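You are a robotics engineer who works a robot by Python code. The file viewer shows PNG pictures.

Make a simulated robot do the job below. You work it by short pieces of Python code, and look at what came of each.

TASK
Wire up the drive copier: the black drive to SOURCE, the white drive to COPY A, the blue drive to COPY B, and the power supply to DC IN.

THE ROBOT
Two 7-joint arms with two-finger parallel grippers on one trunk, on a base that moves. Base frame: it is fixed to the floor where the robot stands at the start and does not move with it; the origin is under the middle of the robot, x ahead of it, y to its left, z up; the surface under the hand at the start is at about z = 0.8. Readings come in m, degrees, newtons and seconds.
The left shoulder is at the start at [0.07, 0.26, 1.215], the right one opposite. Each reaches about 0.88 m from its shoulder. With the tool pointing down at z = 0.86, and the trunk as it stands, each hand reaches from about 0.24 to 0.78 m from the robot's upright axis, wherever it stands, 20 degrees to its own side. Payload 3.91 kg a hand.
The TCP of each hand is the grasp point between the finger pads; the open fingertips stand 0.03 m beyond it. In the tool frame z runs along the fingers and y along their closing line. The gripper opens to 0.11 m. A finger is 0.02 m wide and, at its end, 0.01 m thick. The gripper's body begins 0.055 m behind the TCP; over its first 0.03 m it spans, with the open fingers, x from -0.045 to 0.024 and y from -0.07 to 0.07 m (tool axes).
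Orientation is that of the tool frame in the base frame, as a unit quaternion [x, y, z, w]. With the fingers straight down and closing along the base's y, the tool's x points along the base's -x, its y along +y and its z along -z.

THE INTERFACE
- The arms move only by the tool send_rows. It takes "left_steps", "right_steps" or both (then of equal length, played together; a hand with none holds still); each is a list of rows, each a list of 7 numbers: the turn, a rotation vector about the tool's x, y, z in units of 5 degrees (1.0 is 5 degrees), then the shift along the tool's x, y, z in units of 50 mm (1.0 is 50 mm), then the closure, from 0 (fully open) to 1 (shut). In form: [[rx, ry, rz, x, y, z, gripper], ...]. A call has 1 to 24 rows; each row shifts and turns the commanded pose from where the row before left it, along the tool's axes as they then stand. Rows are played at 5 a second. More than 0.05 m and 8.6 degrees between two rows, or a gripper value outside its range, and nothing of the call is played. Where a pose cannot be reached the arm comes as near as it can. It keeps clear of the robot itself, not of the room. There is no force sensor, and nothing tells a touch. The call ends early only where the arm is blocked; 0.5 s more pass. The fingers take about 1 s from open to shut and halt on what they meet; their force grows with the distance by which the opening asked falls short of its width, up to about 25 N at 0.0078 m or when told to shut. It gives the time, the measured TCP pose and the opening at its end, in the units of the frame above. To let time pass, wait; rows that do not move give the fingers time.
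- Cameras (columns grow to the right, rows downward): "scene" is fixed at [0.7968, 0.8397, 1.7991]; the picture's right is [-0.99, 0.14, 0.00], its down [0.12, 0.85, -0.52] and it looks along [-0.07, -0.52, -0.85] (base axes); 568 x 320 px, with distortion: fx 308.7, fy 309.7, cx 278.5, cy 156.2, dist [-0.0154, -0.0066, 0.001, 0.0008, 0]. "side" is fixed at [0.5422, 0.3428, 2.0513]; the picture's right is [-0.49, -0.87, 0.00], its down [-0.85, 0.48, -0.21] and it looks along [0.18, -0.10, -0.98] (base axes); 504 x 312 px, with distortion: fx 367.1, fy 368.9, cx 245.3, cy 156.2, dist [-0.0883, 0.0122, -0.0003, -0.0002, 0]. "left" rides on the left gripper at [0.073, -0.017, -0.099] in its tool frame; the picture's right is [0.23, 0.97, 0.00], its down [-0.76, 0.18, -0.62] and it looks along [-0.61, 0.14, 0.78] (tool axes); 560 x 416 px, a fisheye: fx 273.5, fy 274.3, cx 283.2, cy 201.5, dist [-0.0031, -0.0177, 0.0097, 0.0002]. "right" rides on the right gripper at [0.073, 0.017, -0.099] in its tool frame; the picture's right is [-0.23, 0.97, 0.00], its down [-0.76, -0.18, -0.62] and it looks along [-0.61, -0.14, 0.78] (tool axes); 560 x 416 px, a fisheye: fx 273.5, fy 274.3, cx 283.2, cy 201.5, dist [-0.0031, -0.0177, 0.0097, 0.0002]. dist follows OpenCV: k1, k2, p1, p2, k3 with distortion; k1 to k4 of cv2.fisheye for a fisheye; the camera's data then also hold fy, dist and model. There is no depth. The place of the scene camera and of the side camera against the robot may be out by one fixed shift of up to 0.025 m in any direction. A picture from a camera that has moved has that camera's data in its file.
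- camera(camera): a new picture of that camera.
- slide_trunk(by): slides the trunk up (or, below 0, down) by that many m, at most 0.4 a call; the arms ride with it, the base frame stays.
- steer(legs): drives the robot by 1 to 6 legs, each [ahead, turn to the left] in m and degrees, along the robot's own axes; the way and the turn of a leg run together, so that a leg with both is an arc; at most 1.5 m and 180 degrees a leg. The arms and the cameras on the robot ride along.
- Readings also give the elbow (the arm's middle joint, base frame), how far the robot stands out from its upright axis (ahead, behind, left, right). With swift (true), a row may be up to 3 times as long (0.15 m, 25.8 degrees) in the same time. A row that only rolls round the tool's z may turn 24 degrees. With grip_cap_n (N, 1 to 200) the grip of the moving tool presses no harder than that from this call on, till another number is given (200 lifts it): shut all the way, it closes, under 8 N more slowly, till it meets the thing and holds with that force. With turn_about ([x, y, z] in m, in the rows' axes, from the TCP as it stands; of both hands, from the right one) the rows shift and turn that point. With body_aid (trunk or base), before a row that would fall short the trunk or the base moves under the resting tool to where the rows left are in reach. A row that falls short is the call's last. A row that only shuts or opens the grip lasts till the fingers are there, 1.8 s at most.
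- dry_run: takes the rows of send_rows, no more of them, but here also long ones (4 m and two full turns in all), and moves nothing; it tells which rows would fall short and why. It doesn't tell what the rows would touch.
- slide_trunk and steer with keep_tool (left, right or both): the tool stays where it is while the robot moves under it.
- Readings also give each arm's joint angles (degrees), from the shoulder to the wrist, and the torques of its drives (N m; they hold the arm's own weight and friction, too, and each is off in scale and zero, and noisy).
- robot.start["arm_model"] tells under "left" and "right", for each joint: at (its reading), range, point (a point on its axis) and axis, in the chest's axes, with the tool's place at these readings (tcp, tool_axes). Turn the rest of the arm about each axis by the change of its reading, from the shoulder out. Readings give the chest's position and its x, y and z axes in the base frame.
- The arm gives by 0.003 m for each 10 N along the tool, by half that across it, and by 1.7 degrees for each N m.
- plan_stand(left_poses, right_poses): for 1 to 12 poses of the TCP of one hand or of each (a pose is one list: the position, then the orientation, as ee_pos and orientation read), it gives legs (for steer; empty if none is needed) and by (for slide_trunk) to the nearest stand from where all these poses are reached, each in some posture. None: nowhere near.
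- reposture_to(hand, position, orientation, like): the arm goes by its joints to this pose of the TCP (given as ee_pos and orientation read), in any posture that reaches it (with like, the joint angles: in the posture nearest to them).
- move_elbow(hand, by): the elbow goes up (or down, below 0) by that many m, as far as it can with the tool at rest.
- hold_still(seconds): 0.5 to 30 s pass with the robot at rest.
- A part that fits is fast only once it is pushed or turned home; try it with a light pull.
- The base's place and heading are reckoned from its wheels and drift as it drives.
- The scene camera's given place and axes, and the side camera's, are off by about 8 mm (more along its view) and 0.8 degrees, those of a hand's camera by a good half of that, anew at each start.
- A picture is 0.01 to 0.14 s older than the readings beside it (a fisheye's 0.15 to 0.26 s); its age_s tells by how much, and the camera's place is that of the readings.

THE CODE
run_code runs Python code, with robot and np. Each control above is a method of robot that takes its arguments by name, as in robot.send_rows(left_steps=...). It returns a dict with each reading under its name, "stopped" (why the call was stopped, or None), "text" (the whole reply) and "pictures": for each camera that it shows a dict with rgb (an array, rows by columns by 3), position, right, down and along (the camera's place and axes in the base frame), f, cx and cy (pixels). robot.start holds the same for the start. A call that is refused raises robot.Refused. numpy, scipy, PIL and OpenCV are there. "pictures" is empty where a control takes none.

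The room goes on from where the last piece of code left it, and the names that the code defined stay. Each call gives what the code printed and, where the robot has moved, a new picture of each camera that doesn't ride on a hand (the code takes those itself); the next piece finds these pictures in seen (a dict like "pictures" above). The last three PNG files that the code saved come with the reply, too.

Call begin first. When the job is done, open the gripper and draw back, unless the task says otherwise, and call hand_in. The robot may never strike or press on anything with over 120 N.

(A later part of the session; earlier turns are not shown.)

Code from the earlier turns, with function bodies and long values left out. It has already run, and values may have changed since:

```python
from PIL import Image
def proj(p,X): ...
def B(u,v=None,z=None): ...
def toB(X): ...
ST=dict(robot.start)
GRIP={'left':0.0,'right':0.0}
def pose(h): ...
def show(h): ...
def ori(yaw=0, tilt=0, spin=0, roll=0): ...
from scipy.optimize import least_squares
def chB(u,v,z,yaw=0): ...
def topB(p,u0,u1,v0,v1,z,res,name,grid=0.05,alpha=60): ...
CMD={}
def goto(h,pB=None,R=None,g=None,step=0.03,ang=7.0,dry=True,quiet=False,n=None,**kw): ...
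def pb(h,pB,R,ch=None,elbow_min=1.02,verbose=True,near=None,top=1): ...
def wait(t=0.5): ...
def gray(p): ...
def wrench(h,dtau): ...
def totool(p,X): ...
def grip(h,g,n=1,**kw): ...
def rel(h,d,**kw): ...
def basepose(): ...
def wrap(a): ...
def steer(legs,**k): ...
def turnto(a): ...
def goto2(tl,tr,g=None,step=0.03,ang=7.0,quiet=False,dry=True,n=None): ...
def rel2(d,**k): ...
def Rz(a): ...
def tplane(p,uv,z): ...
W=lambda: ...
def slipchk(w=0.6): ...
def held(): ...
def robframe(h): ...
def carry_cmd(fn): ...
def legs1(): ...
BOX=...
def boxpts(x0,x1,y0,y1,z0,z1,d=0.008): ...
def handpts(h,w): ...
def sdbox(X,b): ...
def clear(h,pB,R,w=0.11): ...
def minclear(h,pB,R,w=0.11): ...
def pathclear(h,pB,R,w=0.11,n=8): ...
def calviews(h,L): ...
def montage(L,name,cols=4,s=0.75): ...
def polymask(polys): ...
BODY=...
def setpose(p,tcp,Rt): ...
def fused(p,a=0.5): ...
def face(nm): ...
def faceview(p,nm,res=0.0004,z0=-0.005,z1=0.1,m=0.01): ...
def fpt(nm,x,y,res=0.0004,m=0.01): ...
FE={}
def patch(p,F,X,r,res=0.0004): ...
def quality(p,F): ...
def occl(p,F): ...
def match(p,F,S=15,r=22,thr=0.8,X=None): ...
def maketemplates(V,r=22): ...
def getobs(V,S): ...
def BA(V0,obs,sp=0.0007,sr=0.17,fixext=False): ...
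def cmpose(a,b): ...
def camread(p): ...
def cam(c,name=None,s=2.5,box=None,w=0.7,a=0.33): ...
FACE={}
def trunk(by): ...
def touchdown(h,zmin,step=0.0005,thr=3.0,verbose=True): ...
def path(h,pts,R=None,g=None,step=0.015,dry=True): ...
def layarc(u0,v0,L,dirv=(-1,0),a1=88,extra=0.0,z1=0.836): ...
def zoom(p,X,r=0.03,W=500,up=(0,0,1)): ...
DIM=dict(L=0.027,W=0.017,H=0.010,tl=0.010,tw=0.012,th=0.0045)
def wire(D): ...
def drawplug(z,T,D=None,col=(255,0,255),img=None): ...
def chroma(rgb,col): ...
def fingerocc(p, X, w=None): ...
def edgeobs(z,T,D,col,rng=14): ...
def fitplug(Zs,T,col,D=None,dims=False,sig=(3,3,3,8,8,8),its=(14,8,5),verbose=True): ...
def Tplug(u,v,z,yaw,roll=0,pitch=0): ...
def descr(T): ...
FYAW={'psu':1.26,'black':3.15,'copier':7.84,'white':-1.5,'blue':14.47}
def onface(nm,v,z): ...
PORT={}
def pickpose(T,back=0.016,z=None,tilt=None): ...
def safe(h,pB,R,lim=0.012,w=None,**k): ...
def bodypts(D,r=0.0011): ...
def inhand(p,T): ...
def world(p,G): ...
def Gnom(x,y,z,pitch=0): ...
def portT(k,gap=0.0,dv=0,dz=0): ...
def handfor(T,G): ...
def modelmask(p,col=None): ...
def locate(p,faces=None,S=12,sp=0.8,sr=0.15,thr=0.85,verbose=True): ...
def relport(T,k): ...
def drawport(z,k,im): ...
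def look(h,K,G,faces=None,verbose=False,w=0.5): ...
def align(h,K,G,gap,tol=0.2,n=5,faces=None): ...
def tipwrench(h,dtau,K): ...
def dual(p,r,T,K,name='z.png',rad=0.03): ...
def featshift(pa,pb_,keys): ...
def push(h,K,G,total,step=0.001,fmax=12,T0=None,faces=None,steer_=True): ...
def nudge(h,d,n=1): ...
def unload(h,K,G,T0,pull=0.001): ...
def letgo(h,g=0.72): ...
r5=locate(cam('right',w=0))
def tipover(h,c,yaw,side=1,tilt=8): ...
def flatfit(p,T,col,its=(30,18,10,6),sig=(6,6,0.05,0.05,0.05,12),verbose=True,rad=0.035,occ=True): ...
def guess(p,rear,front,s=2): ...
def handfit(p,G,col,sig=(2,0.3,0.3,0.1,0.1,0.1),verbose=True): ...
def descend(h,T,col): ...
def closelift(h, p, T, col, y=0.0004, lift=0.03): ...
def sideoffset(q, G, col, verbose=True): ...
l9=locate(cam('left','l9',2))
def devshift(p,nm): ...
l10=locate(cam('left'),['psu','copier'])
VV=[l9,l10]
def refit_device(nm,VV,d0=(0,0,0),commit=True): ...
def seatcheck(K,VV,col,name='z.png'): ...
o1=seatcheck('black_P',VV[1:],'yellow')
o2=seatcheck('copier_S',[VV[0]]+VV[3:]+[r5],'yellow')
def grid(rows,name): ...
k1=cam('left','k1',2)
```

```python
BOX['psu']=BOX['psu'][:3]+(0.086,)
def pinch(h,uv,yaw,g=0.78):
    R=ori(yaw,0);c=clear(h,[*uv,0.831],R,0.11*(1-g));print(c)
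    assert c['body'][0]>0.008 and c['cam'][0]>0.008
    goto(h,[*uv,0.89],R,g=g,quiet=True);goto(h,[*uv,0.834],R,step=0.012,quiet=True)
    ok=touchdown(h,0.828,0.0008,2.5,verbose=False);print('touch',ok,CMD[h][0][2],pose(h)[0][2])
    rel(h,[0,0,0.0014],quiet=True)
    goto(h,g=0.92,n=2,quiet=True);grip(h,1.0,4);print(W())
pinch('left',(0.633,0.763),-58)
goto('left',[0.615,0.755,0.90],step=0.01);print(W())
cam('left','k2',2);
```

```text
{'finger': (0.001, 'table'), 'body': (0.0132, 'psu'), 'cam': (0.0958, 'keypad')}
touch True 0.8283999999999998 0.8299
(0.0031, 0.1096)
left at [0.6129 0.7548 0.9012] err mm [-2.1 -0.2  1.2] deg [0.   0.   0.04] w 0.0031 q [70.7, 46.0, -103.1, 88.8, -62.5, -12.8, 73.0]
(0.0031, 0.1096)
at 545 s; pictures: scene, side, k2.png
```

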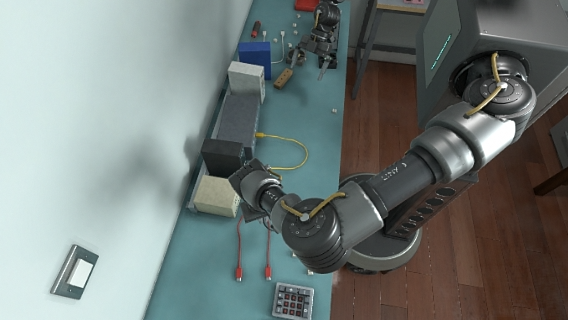

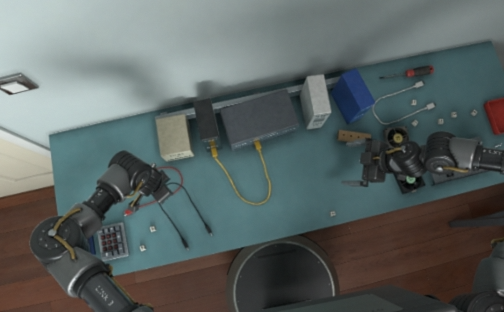

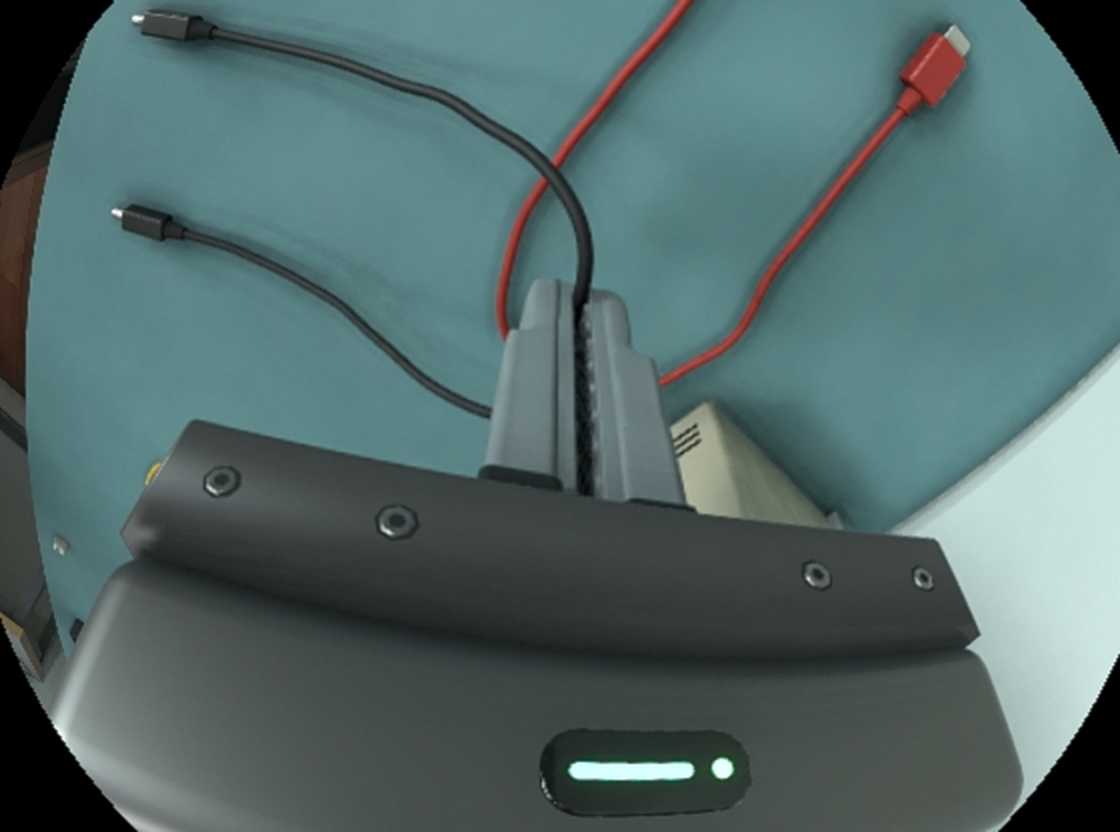

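```python
path('left',[[0.575,0.735,0.97],[0.53,0.71,1.03],[0.51,0.70,1.09],[0.53,0.72,1.13]],step=0.012);print(W())
k3=cam('left','k3',2,w=1.5)
for cz in(1.38,1.3):
    ch=chB(0.1304,0.385,cz,0.5)
    for pB,R in[([0.775,1.045,1.07],ori(0,12,0,22)),([0.775,0.825,0.834],ori(0,0)),([0.775,0.93,1.0],ori(0,6,0,12))]:
        print(toB(R[:,2]).round(2),end=' ');pb('left',pB,R,ch)
```

```text
left at [0.528  0.7195 1.1318] err mm [-2.  -0.5  1.8] deg [0.   0.   0.13] w 0.0031 q [112.1, 52.2, -117.3, 132.1, -74.0, 3.6, 109.0]
(0.0031, 0.1096)
[ 0.21  0.37 -0.91] left [0.775 1.045 1.07 ] 38 [ 55.  38.  -2.  42. -46. -77.  17.] [0.46 0.88 1.23]
[ 0.  0. -1.] left [0.775 0.825 0.834] NONE
[ 0.1   0.21 -0.97] left [0.775 0.93  1.   ] 30 [ 51.  28.   5.  42. -54. -84.  29.] [0.48 0.83 1.2 ]
[ 0.21  0.37 -0.91] left [0.775 1.045 1.07 ] 27 [ 62.  27.  -1.  44.  57. -88. -81.] [0.51 0.82 1.17]
[ 0.  0. -1.] left [0.775 0.825 0.834] 32 [ 50.   9.  12.  34.  36. -83. -51.] [0.5  0.71 1.09]
[ 0.1   0.21 -0.97] left [0.775 0.93  1.   ] 20 [  92.    6.  108.   48.   64.   14. -150.] [0.57 0.72 1.3 ]
at 552 s; pictures: scene, side, k3.png
```

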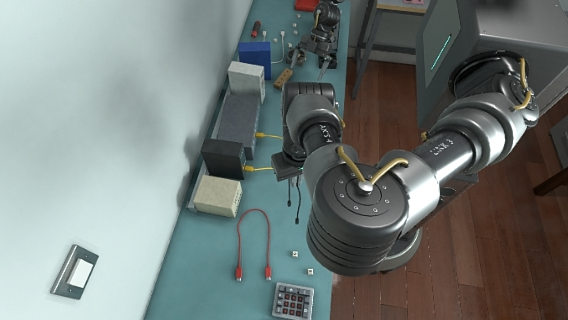

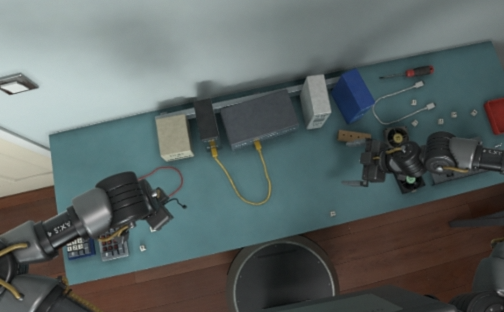

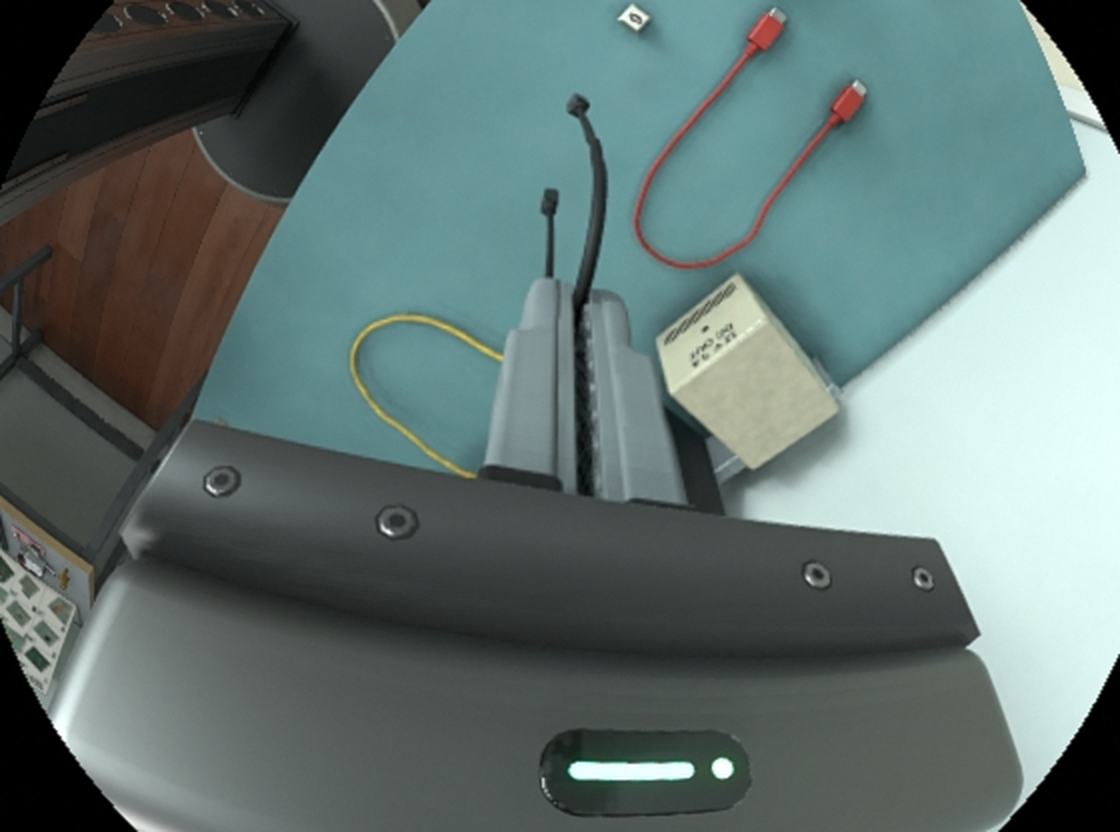

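```python
goto('right',[0.56,0.12,1.08],ori(60,20),quiet=True)
goto('left',[0.64,0.90,1.14],ori(-20,6,0,10),step=0.02,ang=5)
goto('left',[0.765,1.035,1.14],ori(0,12,0,22),step=0.015,ang=5)
trunk(-0.06);wait(1)
pts=layarc(0.768,1.035,0.228,(0,-1),88,-0.012,0.838)
pl=[(q,ori(0,12-4*i/8,0,22*(1-i/8))) for i,q in enumerate(pts)]
print(np.round(pts[-1],3),clear('left',*pl[-1],0.025))
path('left',pl,step=0.012)
cam('left','k4',2);
```

```text
left at [0.6396 0.9005 1.1413] err mm [-0.4  0.5  1.3] deg [-0.14 -0.01 -0.05] w 0.003 q [112.2, 62.3, -119.3, 98.8, -75.6, -2.5, 104.0]
left at [0.7645 1.0353 1.1414] err mm [-0.5  0.3  1.4] deg [-0.21  0.26 -0.36] w 0.003 q [102.9, 45.0, -125.7, 48.1, -65.1, 1.9, 92.8]
left at [0.7625 1.0352 1.0817] err mm [-2.5  0.2  1.7] deg [-0.21  0.26 -0.36] w 0.003 q [101.2, 45.5, -122.1, 47.4, -66.0, -0.2, 91.4]
right at [0.5596 0.121  1.0225] err mm [-0.4  1.   2.5] deg [-0.06 -0.29 -0.17] w 0.1096 q [100.8, 54.8, -118.4, 130.4, -51.0, -12.0, 99.8]
[0.768 0.819 0.838] {'finger': (0.0069, 'table'), 'body': (0.0041, 'psu'), 'cam': (0.0403, 'psu')}
left at [0.7673 0.8186 0.8391] err mm [-0.7 -0.5  1.1] deg [-0.2  -0.03 -0.24] w 0.0031 q [74.2, 32.1, -110.1, 44.6, -52.2, 7.6, 108.2]
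at 571 s; pictures: scene, side, k4.png
```

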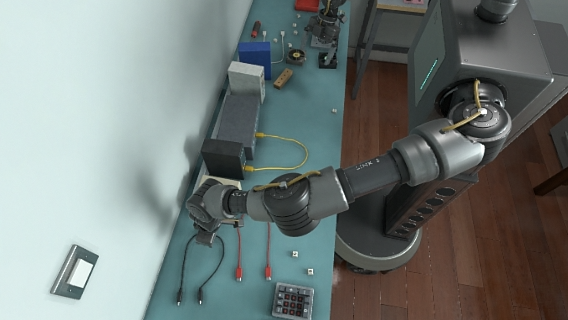

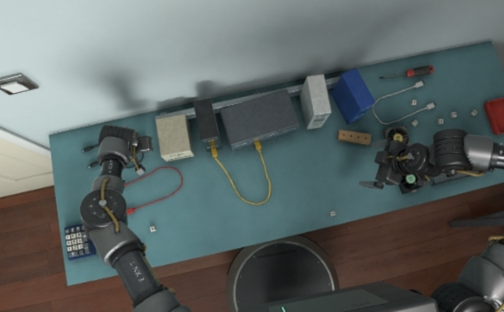

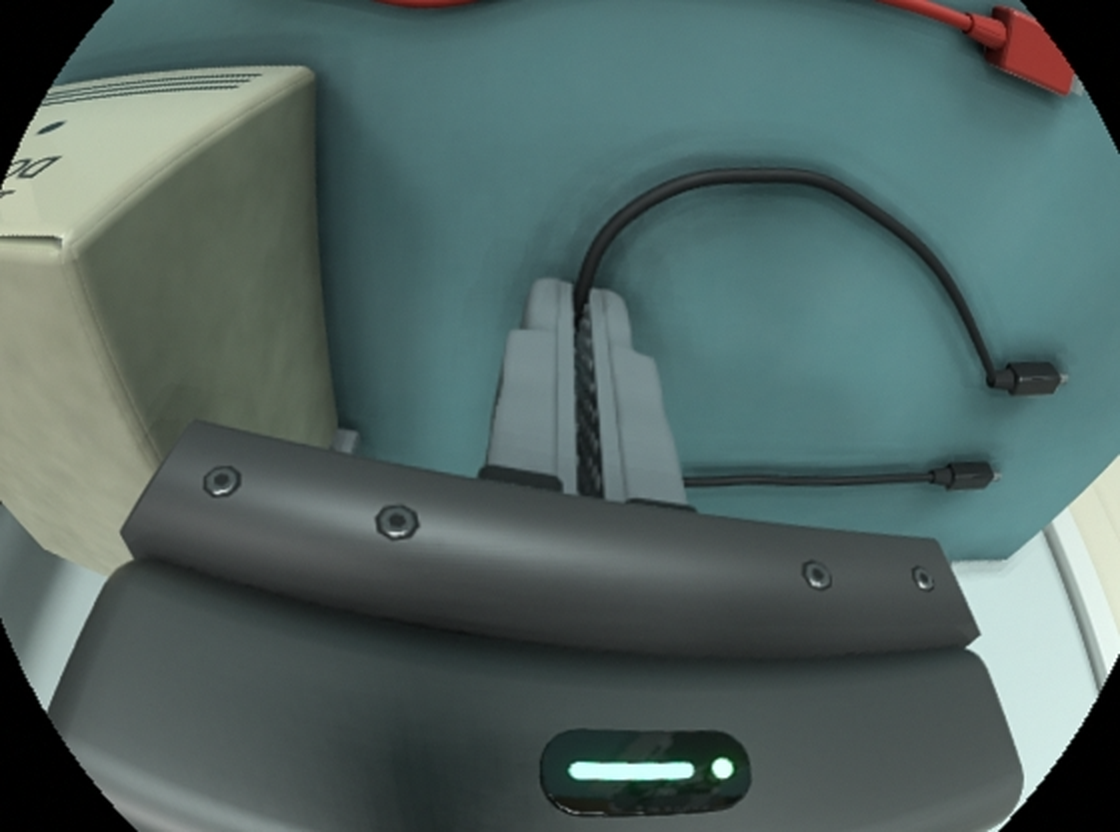

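```python
rel('left',[0,0.014,0],step=0.007,quiet=True);rel('left',[0,0,-0.004],quiet=True)
goto('left',g=0.82,n=3,quiet=True)
rel('left',[0,0.005,0.08],step=0.015,quiet=True)
safe('left',[0.645,0.72,0.96],ori(0,0),g=0.0)
k5=cam('left','k5',2)
topB(k5,0.52,0.86,0.62,1.0,0.802,0.0004,'k5t',0.02,30)
for cz in(1.32,1.4):
    ch=chB(0.1304,0.385,cz,0.5)
    for pB,R in[([0.67,0.315,1.07],ori(-90,0)),([0.44,0.315,0.834],ori(-90,0)),([0.44,0.315,0.834],ori(-90,12)),([0.67,0.315,1.07],ori(-90,12))]:
        pb('left',pB,R,ch)
```

```text
clearance 0.0103 {'finger': (0.0764, 'psu'), 'body': (0.0739, 'black'), 'cam': (0.165, 'black')}
Traceback (most recent call last):
  File "code86", line 5, in <module>
    safe('left',[0.645,0.72,0.96],ori(0,0),g=0.0)
    ~~~~^^^^^^^^^^^^^^^^^^^^^^^^^^^^^^^^^^^^^^^^^
  File "code67", line 32, in safe
    if c<lim: print('clearance',c,clear(h,pB,R,w));raise RuntimeError('too close')
                                                   ^^^^^^^^^^^^^^^^^^^^^^^^^^^^^^^
RuntimeError: too close
at 576 s; pictures: scene, side
```

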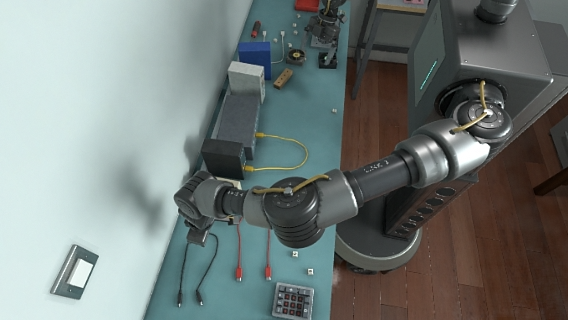

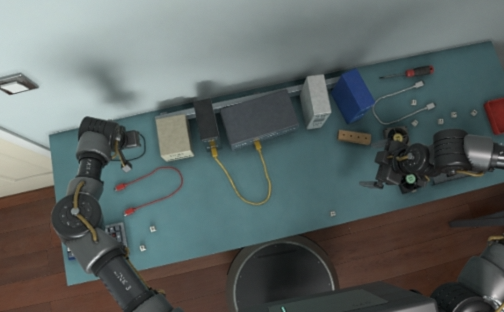

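```python
rel('left',[-0.02,0,0.05],quiet=True)
safe('left',[0.645,0.72,0.96],ori(0,0),g=0.0)
k5=cam('left','k5',2)
topB(k5,0.52,0.86,0.62,1.0,0.802,0.0004,'k5t',0.02,30)
for cz in(1.32,1.4):
    ch=chB(0.1304,0.385,cz,0.5)
    for pB,R in[([0.67,0.315,1.07],ori(-90,0)),([0.44,0.315,0.834],ori(-90,0)),([0.44,0.315,0.834],ori(-90,12)),([0.67,0.315,1.07],ori(-90,12))]:
        pb('left',pB,R,ch)
```

```text
left at [0.6436 0.7185 0.9599] err mm [-1.4 -1.5 -0.1] deg [ 0.03 -0.23 -0.08] w 0.1099 q [85.5, 43.6, -103.4, 96.7, -73.8, -5.3, 142.4]
left [0.67  0.315 1.07 ] 8 [ 101.  -15. -109.   63.  -75.   20.   78.] [0.55 0.52 1.38]
left [0.44  0.315 0.834] 8 [  66.  -15. -112.   89.  -74.  -23.  105.] [0.52 0.52 1.17]
left [0.44  0.315 0.834] 18 [  63.   -5. -107.   98.  -65.  -31.   96.] [0.53 0.59 1.14]
left [0.67  0.315 1.07 ] 17 [ 100.   -6. -106.   75.  -64.   15.   83.] [0.57 0.58 1.37]
left [0.67  0.315 1.07 ] 7 [  89.  -16. -107.   56.  -76.    9.   73.] [0.55 0.51 1.39]
left [0.44  0.315 0.834] 15 [  6.  -8. -55.  84.   5. -94. -40.] [0.26 0.57 1.03]
left [0.44  0.315 0.834] 22 [ 45.  -1. -95.  82. -62. -41.  70.] [0.46 0.61 1.13]
left [0.67  0.315 1.07 ] 17 [  87.   -6. -102.   68.  -67.    5.   75.] [0.57 0.58 1.38]
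at 579 s; pictures: scene, side, k5.png, k5t.png
```

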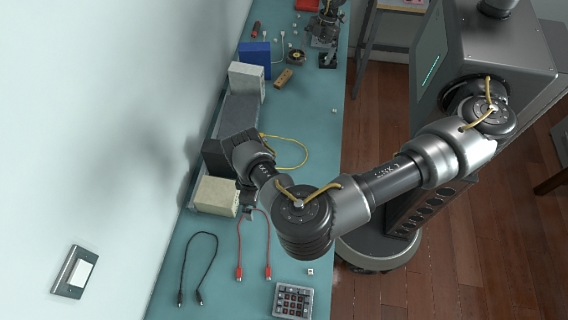

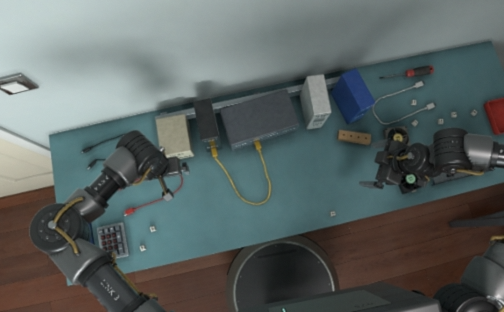

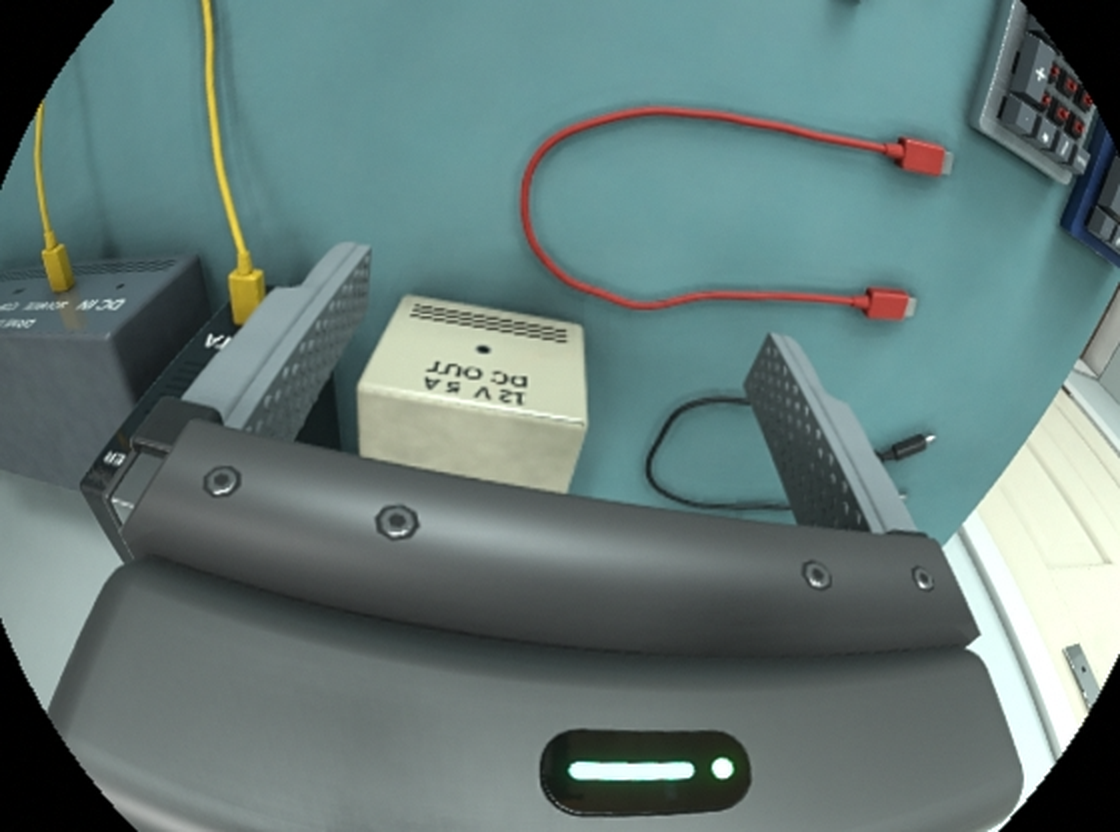

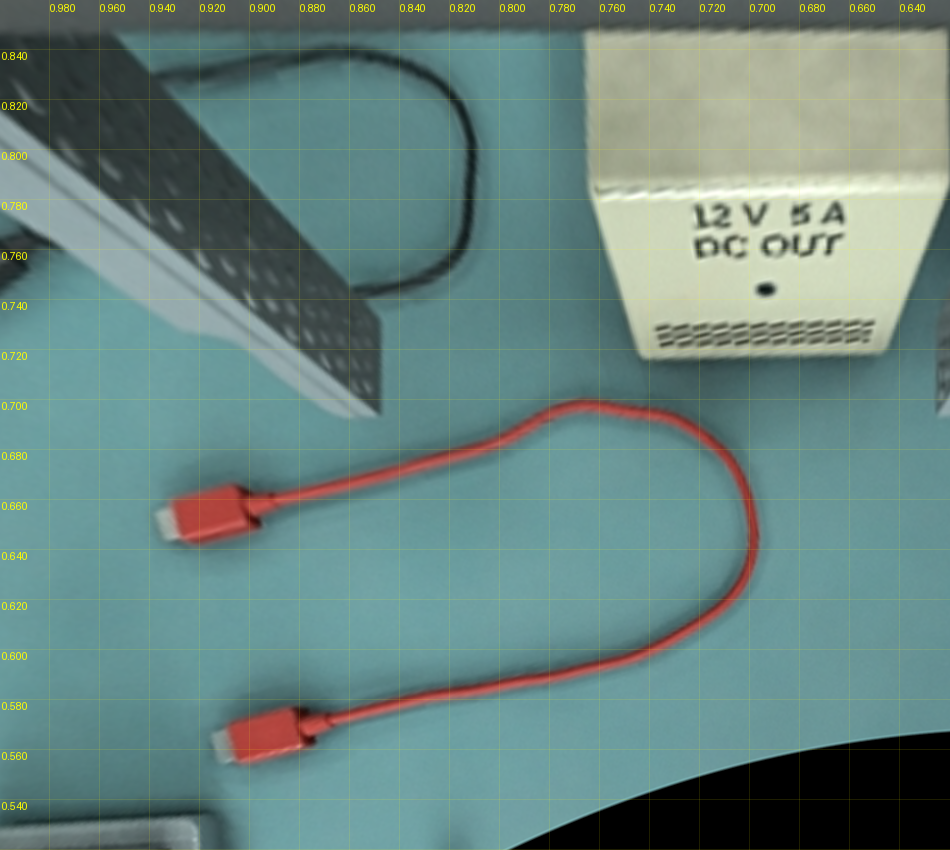

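```python
pinch('left',(0.651,0.699),7)
path('left',[[0.648,0.712,0.89],[0.64,0.76,0.97],[0.63,0.82,1.03],[0.625,0.85,1.07]],step=0.012);print(W())
assert W()[0]>0.002
trunk(0.06);goto('left',[0.62,0.82,1.15],ori(-30,0),step=0.02,ang=5,quiet=True)
goto('right',[0.56,0.02,1.08],ori(60,20),quiet=True)
goto('left',[0.62,0.55,1.15],ori(-90,5),step=0.02,ang=5,quiet=True);assert W()[0]>0.002
goto('left',[0.672,0.325,1.10],ori(-90,10),step=0.015,ang=5)
k6=cam('left','k6',2,w=3)
```

```text
{'finger': (0.001, 'table'), 'body': (0.0149, 'psu'), 'cam': (0.111, 'table')}
left at [0.6479 0.7002 0.8305] err mm [-3.1  1.2  0.5] deg [ 0.07 -0.34  0.08] w 0.0237 q [71.1, 35.6, -105.9, 79.9, -60.6, -10.7, 140.4]
left at [0.6481 0.7002 0.8303] err mm [-2.9  1.2  1.1] deg [ 0.07 -0.34  0.08] w 0.0237 q [71.0, 35.6, -105.8, 79.8, -60.6, -10.7, 140.3]
touch True 0.8291999999999998 0.8303
left at [0.6481 0.7001 0.8303] err mm [-2.9  1.1 -0.3] deg [ 0.16 -0.2   0.08] w 0.0237 q [71.1, 35.5, -105.8, 79.8, -60.7, -10.6, 140.3]
(0.0031, 0.1096)
left at [0.6236 0.8508 1.0696] err mm [-1.4  0.8 -0.4] deg [ 0.05 -0.22  0.08] w 0.0028 q [110.6, 57.9, -119.7, 98.5, -76.3, 8.8, 135.5]
(0.0028, 0.1096)
left at [0.6238 0.8502 1.1292] err mm [-1.2  0.2 -0.8] deg [ 0.16 -0.2   0.08] w 0.0028 q [111.1, 57.6, -120.8, 98.6, -75.6, 9.0, 135.7]
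right at [0.5596 0.1209 1.08  ] err mm [-0.4  0.9  0. ] deg [ 0.12 -0.15 -0.13] w 0.1096 q [100.6, 54.9, -118.3, 130.4, -51.0, -12.1, 99.7]
left at [0.6169 0.8202 1.1511] err mm [-3.1  0.2  1.1] deg [-0.14 -0.21 -0.17] w 0.0028 q [115.5, 55.6, -122.2, 104.0, -75.9, 11.0, 105.5]
right at [0.5592 0.0226 1.0822] err mm [-0.8  2.6  2.2] deg [ 0.01 -0.23 -0.05] w 0.1096 q [101.9, 70.1, -118.4, 123.9, -53.4, -3.3, 80.7]
left at [0.6701 0.326  1.1005] err mm [-1.9  1.   0.5] deg [ 0.02 -0.16 -0.2 ] w 0.0028 q [98.9, -5.8, -111.3, 76.0, -60.2, 14.8, 84.5]
at 610 s; pictures: scene, side, k6.png
```

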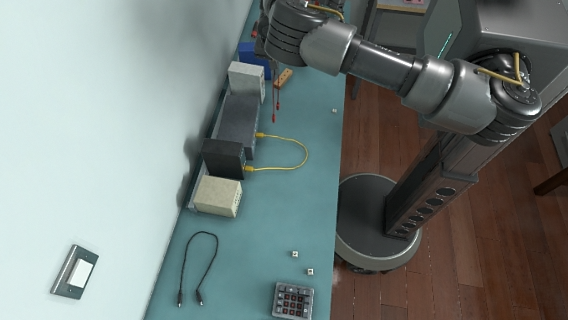

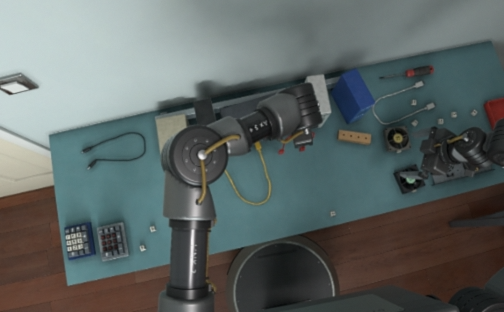

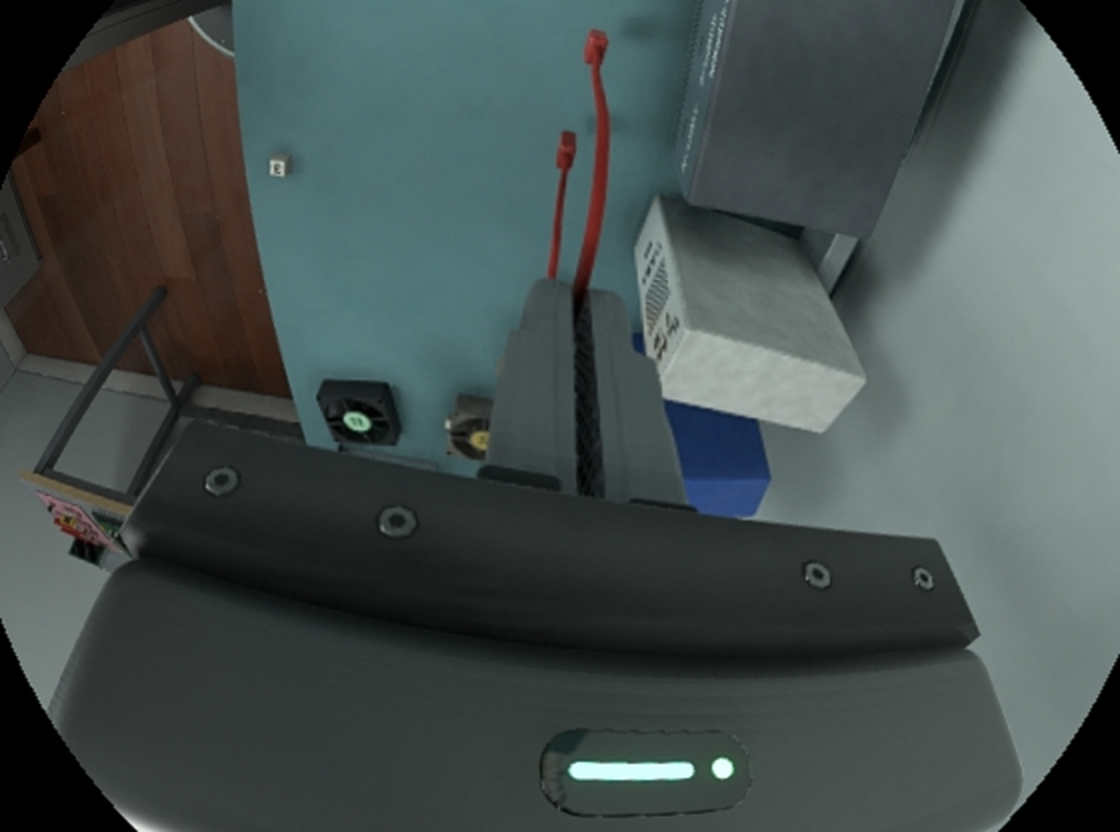

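```python
pts=layarc(0.682,0.325,0.228,(-1,0),88,0.0,0.838)
path('left',pts,step=0.012)
rel('left',[0,0,-0.003],quiet=True)
goto('left',g=0.82,n=3,quiet=True)
rel('left',[0,0,0.07],quiet=True)
safe('left',[0.56,0.60,1.02],ori(-75,25),g=0.0,quiet=True)
safe('right',[0.60,0.22,0.98],ori(20,20),quiet=True)
safe('right',[0.625,0.30,0.905],ori(5,25),g=0.4)
m1=locate(cam('right','m1',2))
topB(m1,0.5,0.76,0.18,0.46,0.806,0.0003,'m1t',0.02,30);
```

```text
left at [0.4532 0.3269 0.8383] err mm [-0.9  1.9  0.3] deg [ 0.02 -0.16 -0.2 ] w 0.0031 q [66.0, -8.5, -123.5, 89.8, -49.3, -24.9, 94.0]
right at [0.6246 0.3005 0.906 ] err mm [-0.4  0.5  1. ] deg [-0.17 -0.    0.15] w 0.0659 q [70.1, 13.4, -109.8, 97.6, -61.0, -46.7, 164.4]
locate right ['copier_DC', 'copier_B', 'copier_a', 'copier_b', 'copier_c', 'copier_d', 'copier_g', 'copier_h', 'copier_i'] corr [ 0.45  0.13  0.42 -0.03 -0.03 -0.01] rms px 0.05 sd [0.33 0.24 0.32]
at 628 s; pictures: scene, side, m1.png, m1t.png
```

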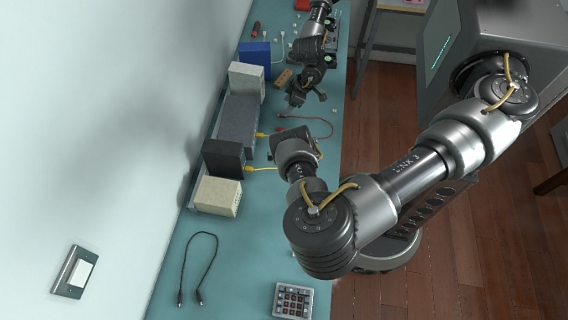

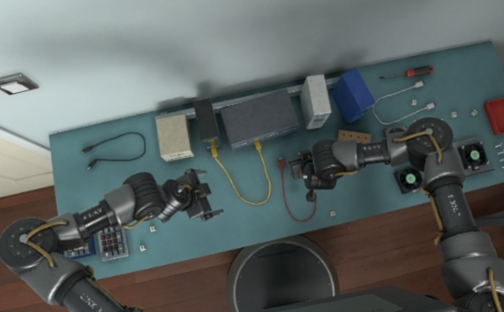

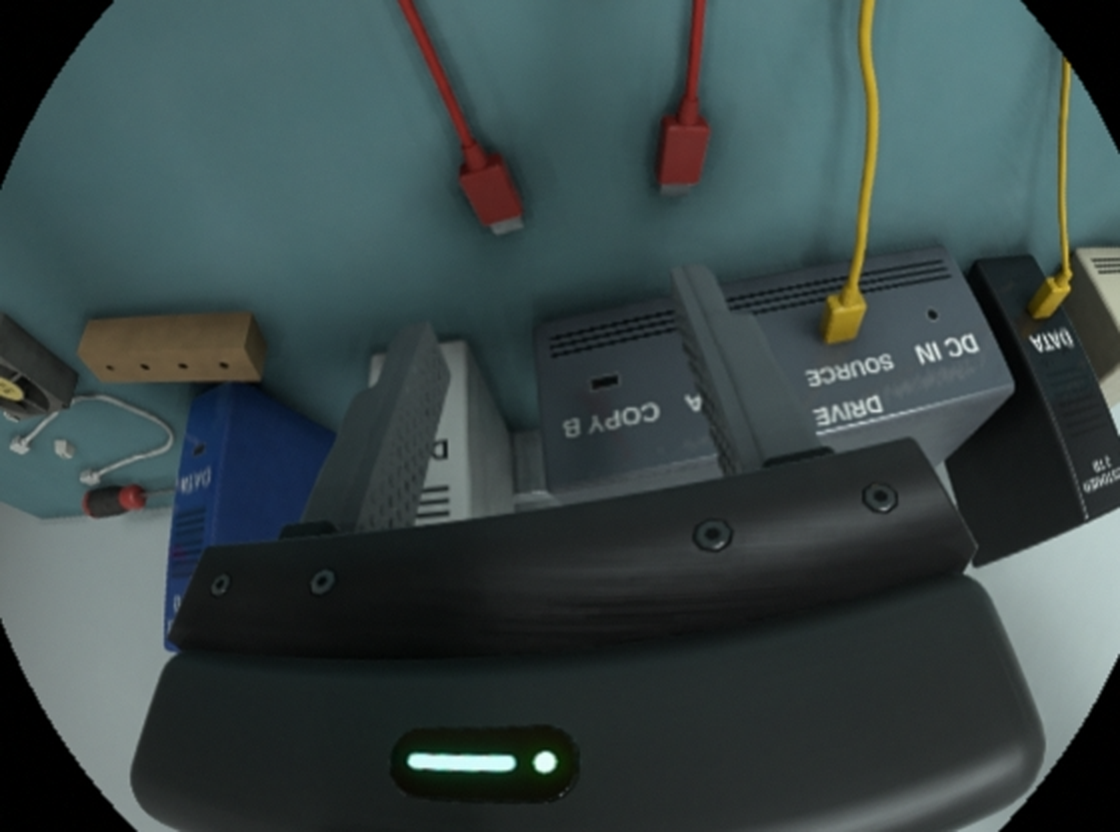

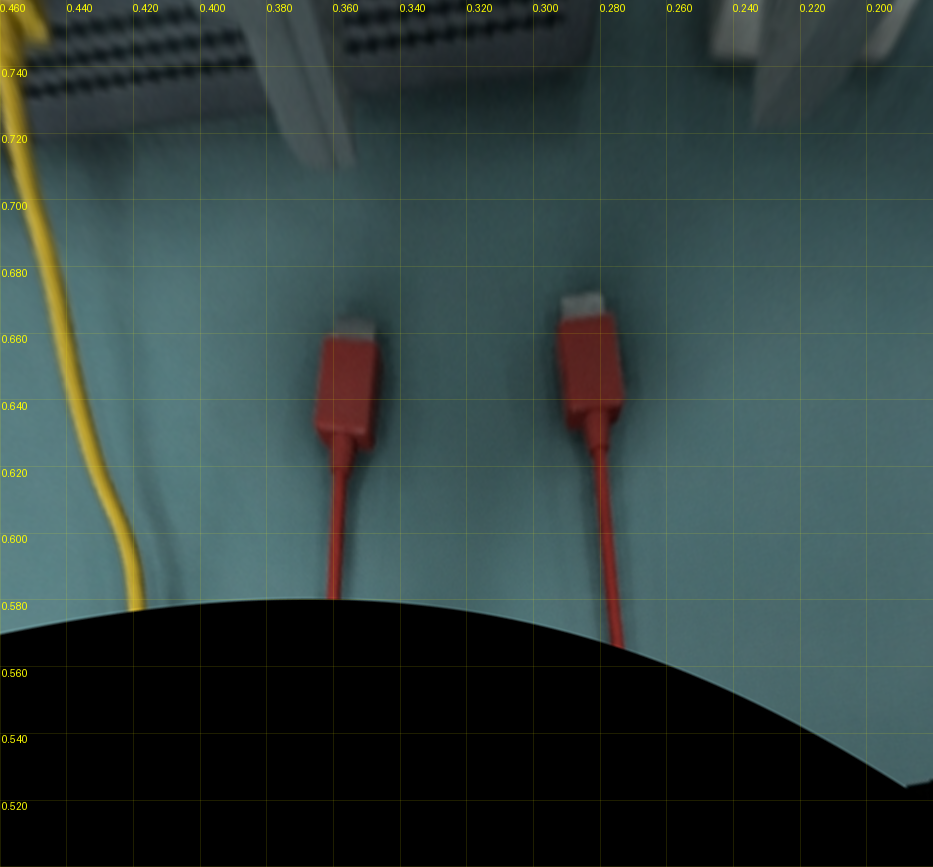

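```python
Tr1,z1=flatfit(m1,Tplug(0.656,0.355,0.805,-8),'red');print(descr(Tr1))
Tr2,z2=flatfit(m1,Tplug(0.662,0.284,0.805,8),'red');print(descr(Tr2))
pp,Rp=pickpose(Tr1);print(clear('right',pp,Rp,0.035))
pb('right',pp,Rp,near=np.array(ST['right_joint angles']),top=2,elbow_min=0.95)
p,T,z=descend('right',Tr1,'red')
G,q,z2,d=closelift('right',p,T,'red',y=0.0)
o1,im1=sideoffset(q,G,'red');print(o1);G=(G[0]+G[1][:,1]*o1,G[1])
Image.fromarray(np.hstack([np.array(drawplug(z,T).resize((600,600))),np.array(drawplug(z2,world(q,G)))])).save('z.png');show('right')
```

```text
fit dx [-0.51 -0.77 -0.02  0.    0.01  4.13  0.    0.    0.  ] n [56] rms mm 0.19 sd [0.1  0.14 0.05 0.05 0.05 0.44]
pos [0.6554 0.3543 0.8052] yaw -3.87 pitch(down+) 0.01 roll 0.00
fit dx [-0.13  0.63 -0.01 -0.    0.   -0.18  0.    0.    0.  ] n [65] rms mm 0.20 sd [0.1  0.1  0.05 0.05 0.05 0.4 ]
pos [0.6618 0.2846 0.8052] yaw 7.82 pitch(down+) 0.00 roll -0.00
{'finger': (0.0011, 'table'), 'body': (0.0722, 'table'), 'cam': (0.0628, 'table')}
right [0.627 0.356 0.833] 27 [ 50.   6. -91.  76. -55. -59. 145.] [0.49 0.11 1.14]
right [0.627 0.356 0.833] 31 [ 31.   8. -64.  80. -33. -74. 100.] [0.41 0.1  1.06]
fit dx [-0.56 -0.14 -0.04 -0.01  0.01 -2.75  0.    0.    0.  ] n [62] rms mm 0.15 sd [0.14 0.1  0.07 0.05 0.05 0.38]
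pos [0.6548 0.3542 0.8052] yaw -6.62 pitch(down+) 0.01 roll -0.01
right at [0.6271 0.3567 0.8319] err mm [ 0.8 -0.8  3. ] deg [-0.11 -0.13 -0.2 ] w 0.0347 q [51.2, 4.9, -92.2, 74.5, -57.9, -58.7, 151.1]
touch False 0.8289154162285063 0.8319
fit dx [ 1.03 -0.24 -0.02 -0.01  0.01 -1.95  0.    0.    0.  ] n [48] rms mm 0.20 sd [0.15 0.12 0.06 0.05 0.05 0.34]
pos [0.6558 0.3538 0.8052] yaw -8.57 pitch(down+) 0.01 roll -0.01
(0.1094, 0.0162)
right at [0.6265 0.3574 0.8641] err mm [ 0.2 -0.1  4. ] deg [-0.15 -0.02 -0.1 ] w 0.0162 q [48.3, 5.7, -81.3, 78.5, -68.1, -64.6, 151.6]
fit dx [ 1.4  -0.    0.04 -0.    0.    0.    0.    0.    0.  ] n [8] rms mm 0.14 sd [0.54 0.3  0.3  0.1  0.1  0.1 ]
G [-0.0147  0.      0.0368] fw 0.016153920096867454 handfit [ 1.4  -0.    0.04] (0.1094, 0.0162)
edges 42.634817739401385 201.72069290933072 width 15.908587516992936
0.0007822244675633954
right B [0.6266 0.3575 0.8637] z [ 0.4199 -0.0522 -0.9061] x [-0.8998  0.1069 -0.4231] w 0.0162 q [48.3, 5.7, -81.3, 78.4, -68.0, -64.6, 151.6] elbowB [0.4902 0.1176 1.1318]
at 640 s; pictures: scene, side, z.png
```

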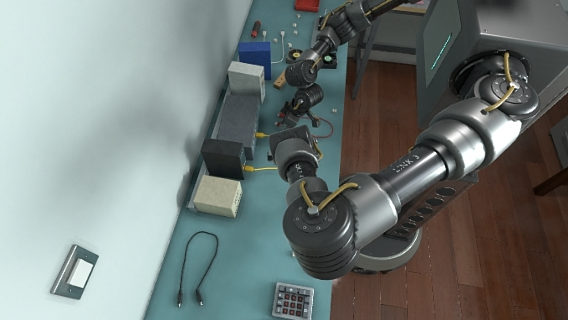

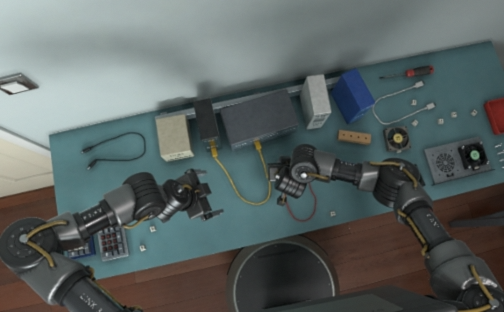

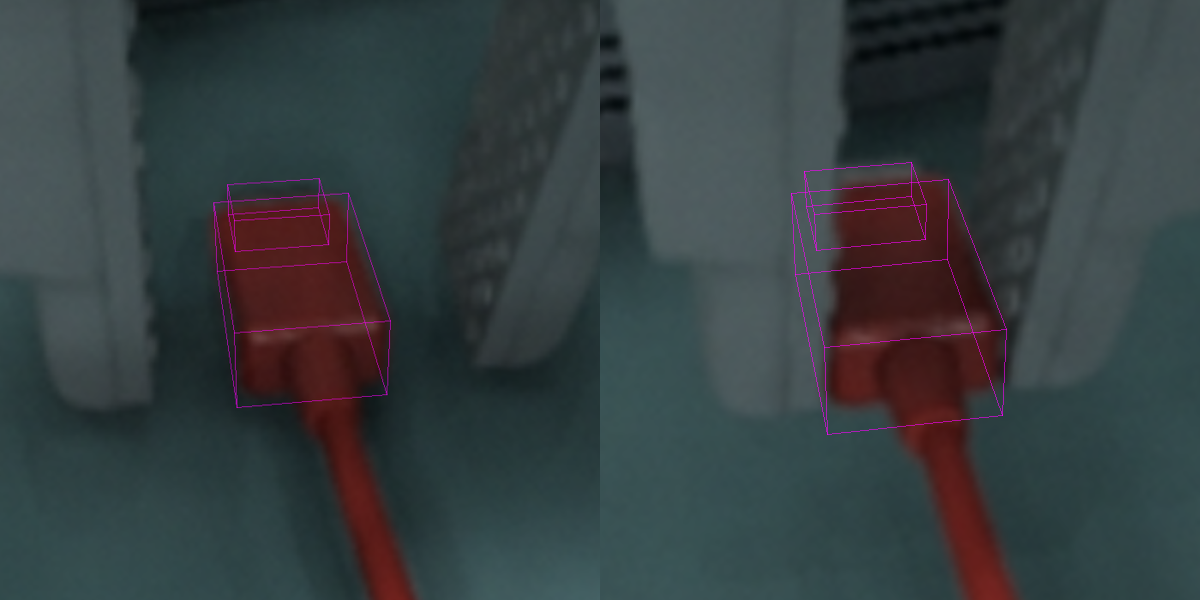

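```python
from scipy.spatial import cKDTree
def handhand(h,pB,R,w=None):
    o='left' if h=='right' else 'right'
    A=np.vstack(list(handpts(h,0.11*(1-GRIP[h]) if w is None else w).values()))@R.T+B(pB);po,Ro=pose(o)
    Bm=np.vstack(list(handpts(o,ST[o+'_width']).values()))@Ro.T+po
    return cKDTree(Bm).query(A)[0].min()
def safe(h,pB,R,lim=0.012,w=None,**k):
    w=0.11*(1-min(GRIP[h],k.get('g',GRIP[h]))) if w is None else w
    c=pathclear(h,pB,R,w);hh=handhand(h,pB,R,w)
    if c<lim or hh<0.025: print('clearance',c,hh,clear(h,pB,R,w));raise RuntimeError('too close')
    return goto(h,pB,R,**k)
CMD['right']=(CMD['right'][0]+[0,0,0.003],CMD['right'][1])
K='copier_A'
pi_,Ri=handfor(portT(K,DIM['tl']+0.045),G)
goto('right',pi_,Ri,step=0.012)
safe('left',[0.635,0.505,0.905],ori(-88,50))
la=locate(cam('left','la',2));ra=locate(cam('right',w=0))
def twofit(hold,other,G,col,sig=(3,0.6,3,0.5,3,0.5),D=None):
    T=world(hold,G);Zs=[]
    for p in(hold,other):
        z=zoom(p,T[0]-0.008*T[1][:,0],0.03,750);z['occ']=[(hold['tcp'],hold['Rt'],hold['w']),(other['tcp'],other['Rt'],other['w'])];Zs.append(z)
    T2,_=fitplug(Zs,T,col,D=D,sig=sig,its=(22,12,8))
    Image.fromarray(np.hstack([np.array(drawplug(z,T2,D,(0,255,255),drawplug(z,T,D))) for z in Zs])).save('z.png')
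    return inhand(hold,T2),Zs
G2,Zs=twofit(ra,la,G,'red')
```

```text
right at [0.6505 0.3591 0.87  ] err mm [ 0.8 -0.5 -1.5] deg [-0.28  0.02 -0.12] w 0.0161 q [53.4, 9.1, -87.2, 80.3, -57.8, -55.0, 134.1]
clearance 0.0032 0.055721993125761614 {'finger': (0.0032, 'copier'), 'body': (0.0221, 'black'), 'cam': (0.0798, 'psu')}
Traceback (most recent call last):
  File "code91", line 17, in <module>
    safe('left',[0.635,0.505,0.905],ori(-88,50))
    ~~~~^^^^^^^^^^^^^^^^^^^^^^^^^^^^^^^^^^^^^^^^
  File "code91", line 11, in safe
    if c<lim or hh<0.025: print('clearance',c,hh,clear(h,pB,R,w));raise RuntimeError('too close')
                                                                  ^^^^^^^^^^^^^^^^^^^^^^^^^^^^^^^
RuntimeError: too close
at 641 s; pictures: scene, side
```

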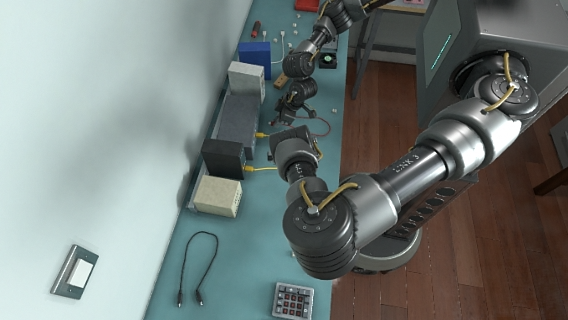

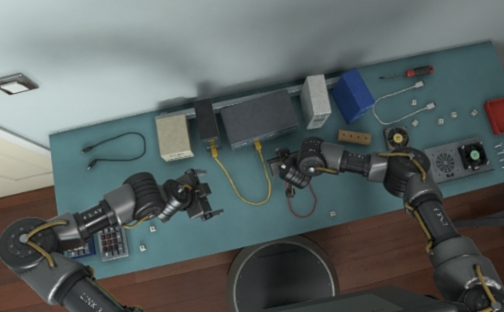

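```python
goto('left',g=0.4,quiet=True)
safe('left',[0.635,0.495,0.905],ori(-88,50))
la=locate(cam('left','la',2));ra=locate(cam('right',w=0))
def twofit(hold,other,G,col,sig=(3,0.6,3,0.5,3,0.5),D=None):
    T=world(hold,G);Zs=[]
    for p in(hold,other):
        z=zoom(p,T[0]-0.008*T[1][:,0],0.03,750);z['occ']=[(hold['tcp'],hold['Rt'],hold['w']),(other['tcp'],other['Rt'],other['w'])];Zs.append(z)
    T2,_=fitplug(Zs,T,col,D=D,sig=sig,its=(22,12,8))
    Image.fromarray(np.hstack([np.array(drawplug(z,T2,D,(0,255,255),drawplug(z,T,D))) for z in Zs])).save('z.png')
    return inhand(hold,T2),Zs
G2,Zs=twofit(ra,la,G,'red')
```

```text
left at [0.5569 0.6015 1.0194] err mm [-3.1  1.5 -0.6] deg [ 0.07 -0.2  -0.1 ] w 0.0664 q [86.1, 49.9, -113.5, 122.7, -43.0, -12.5, 78.2]
left at [0.6342 0.4969 0.9053] err mm [-0.8  1.9  0.3] deg [-0.17 -0.21 -0.2 ] w 0.0664 q [64.6, 34.1, -109.8, 83.9, -16.0, 16.7, 49.1]
locate left ['black_b', 'copier_DC', 'copier_a', 'copier_b'] corr [-0.41 -0.24  0.15 -0.09 -0.01  0.06] rms px 0.10 sd [0.23 0.19 0.22]
locate right ['black_a', 'black_b', 'copier_DC', 'white_P'] corr [-0.05 -0.28 -0.34 -0.09  0.02 -0.17] rms px 0.02 sd [0.15 0.3  0.23]
fit dx [0.37 0.76 0.73 5.98 2.42 0.09 0.   0.   0.  ] n [15, 20] rms mm 0.24 sd [0.12 0.21 0.15 1.11 0.81 0.45]
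at 645 s; pictures: scene, side, la.png, z.png
```

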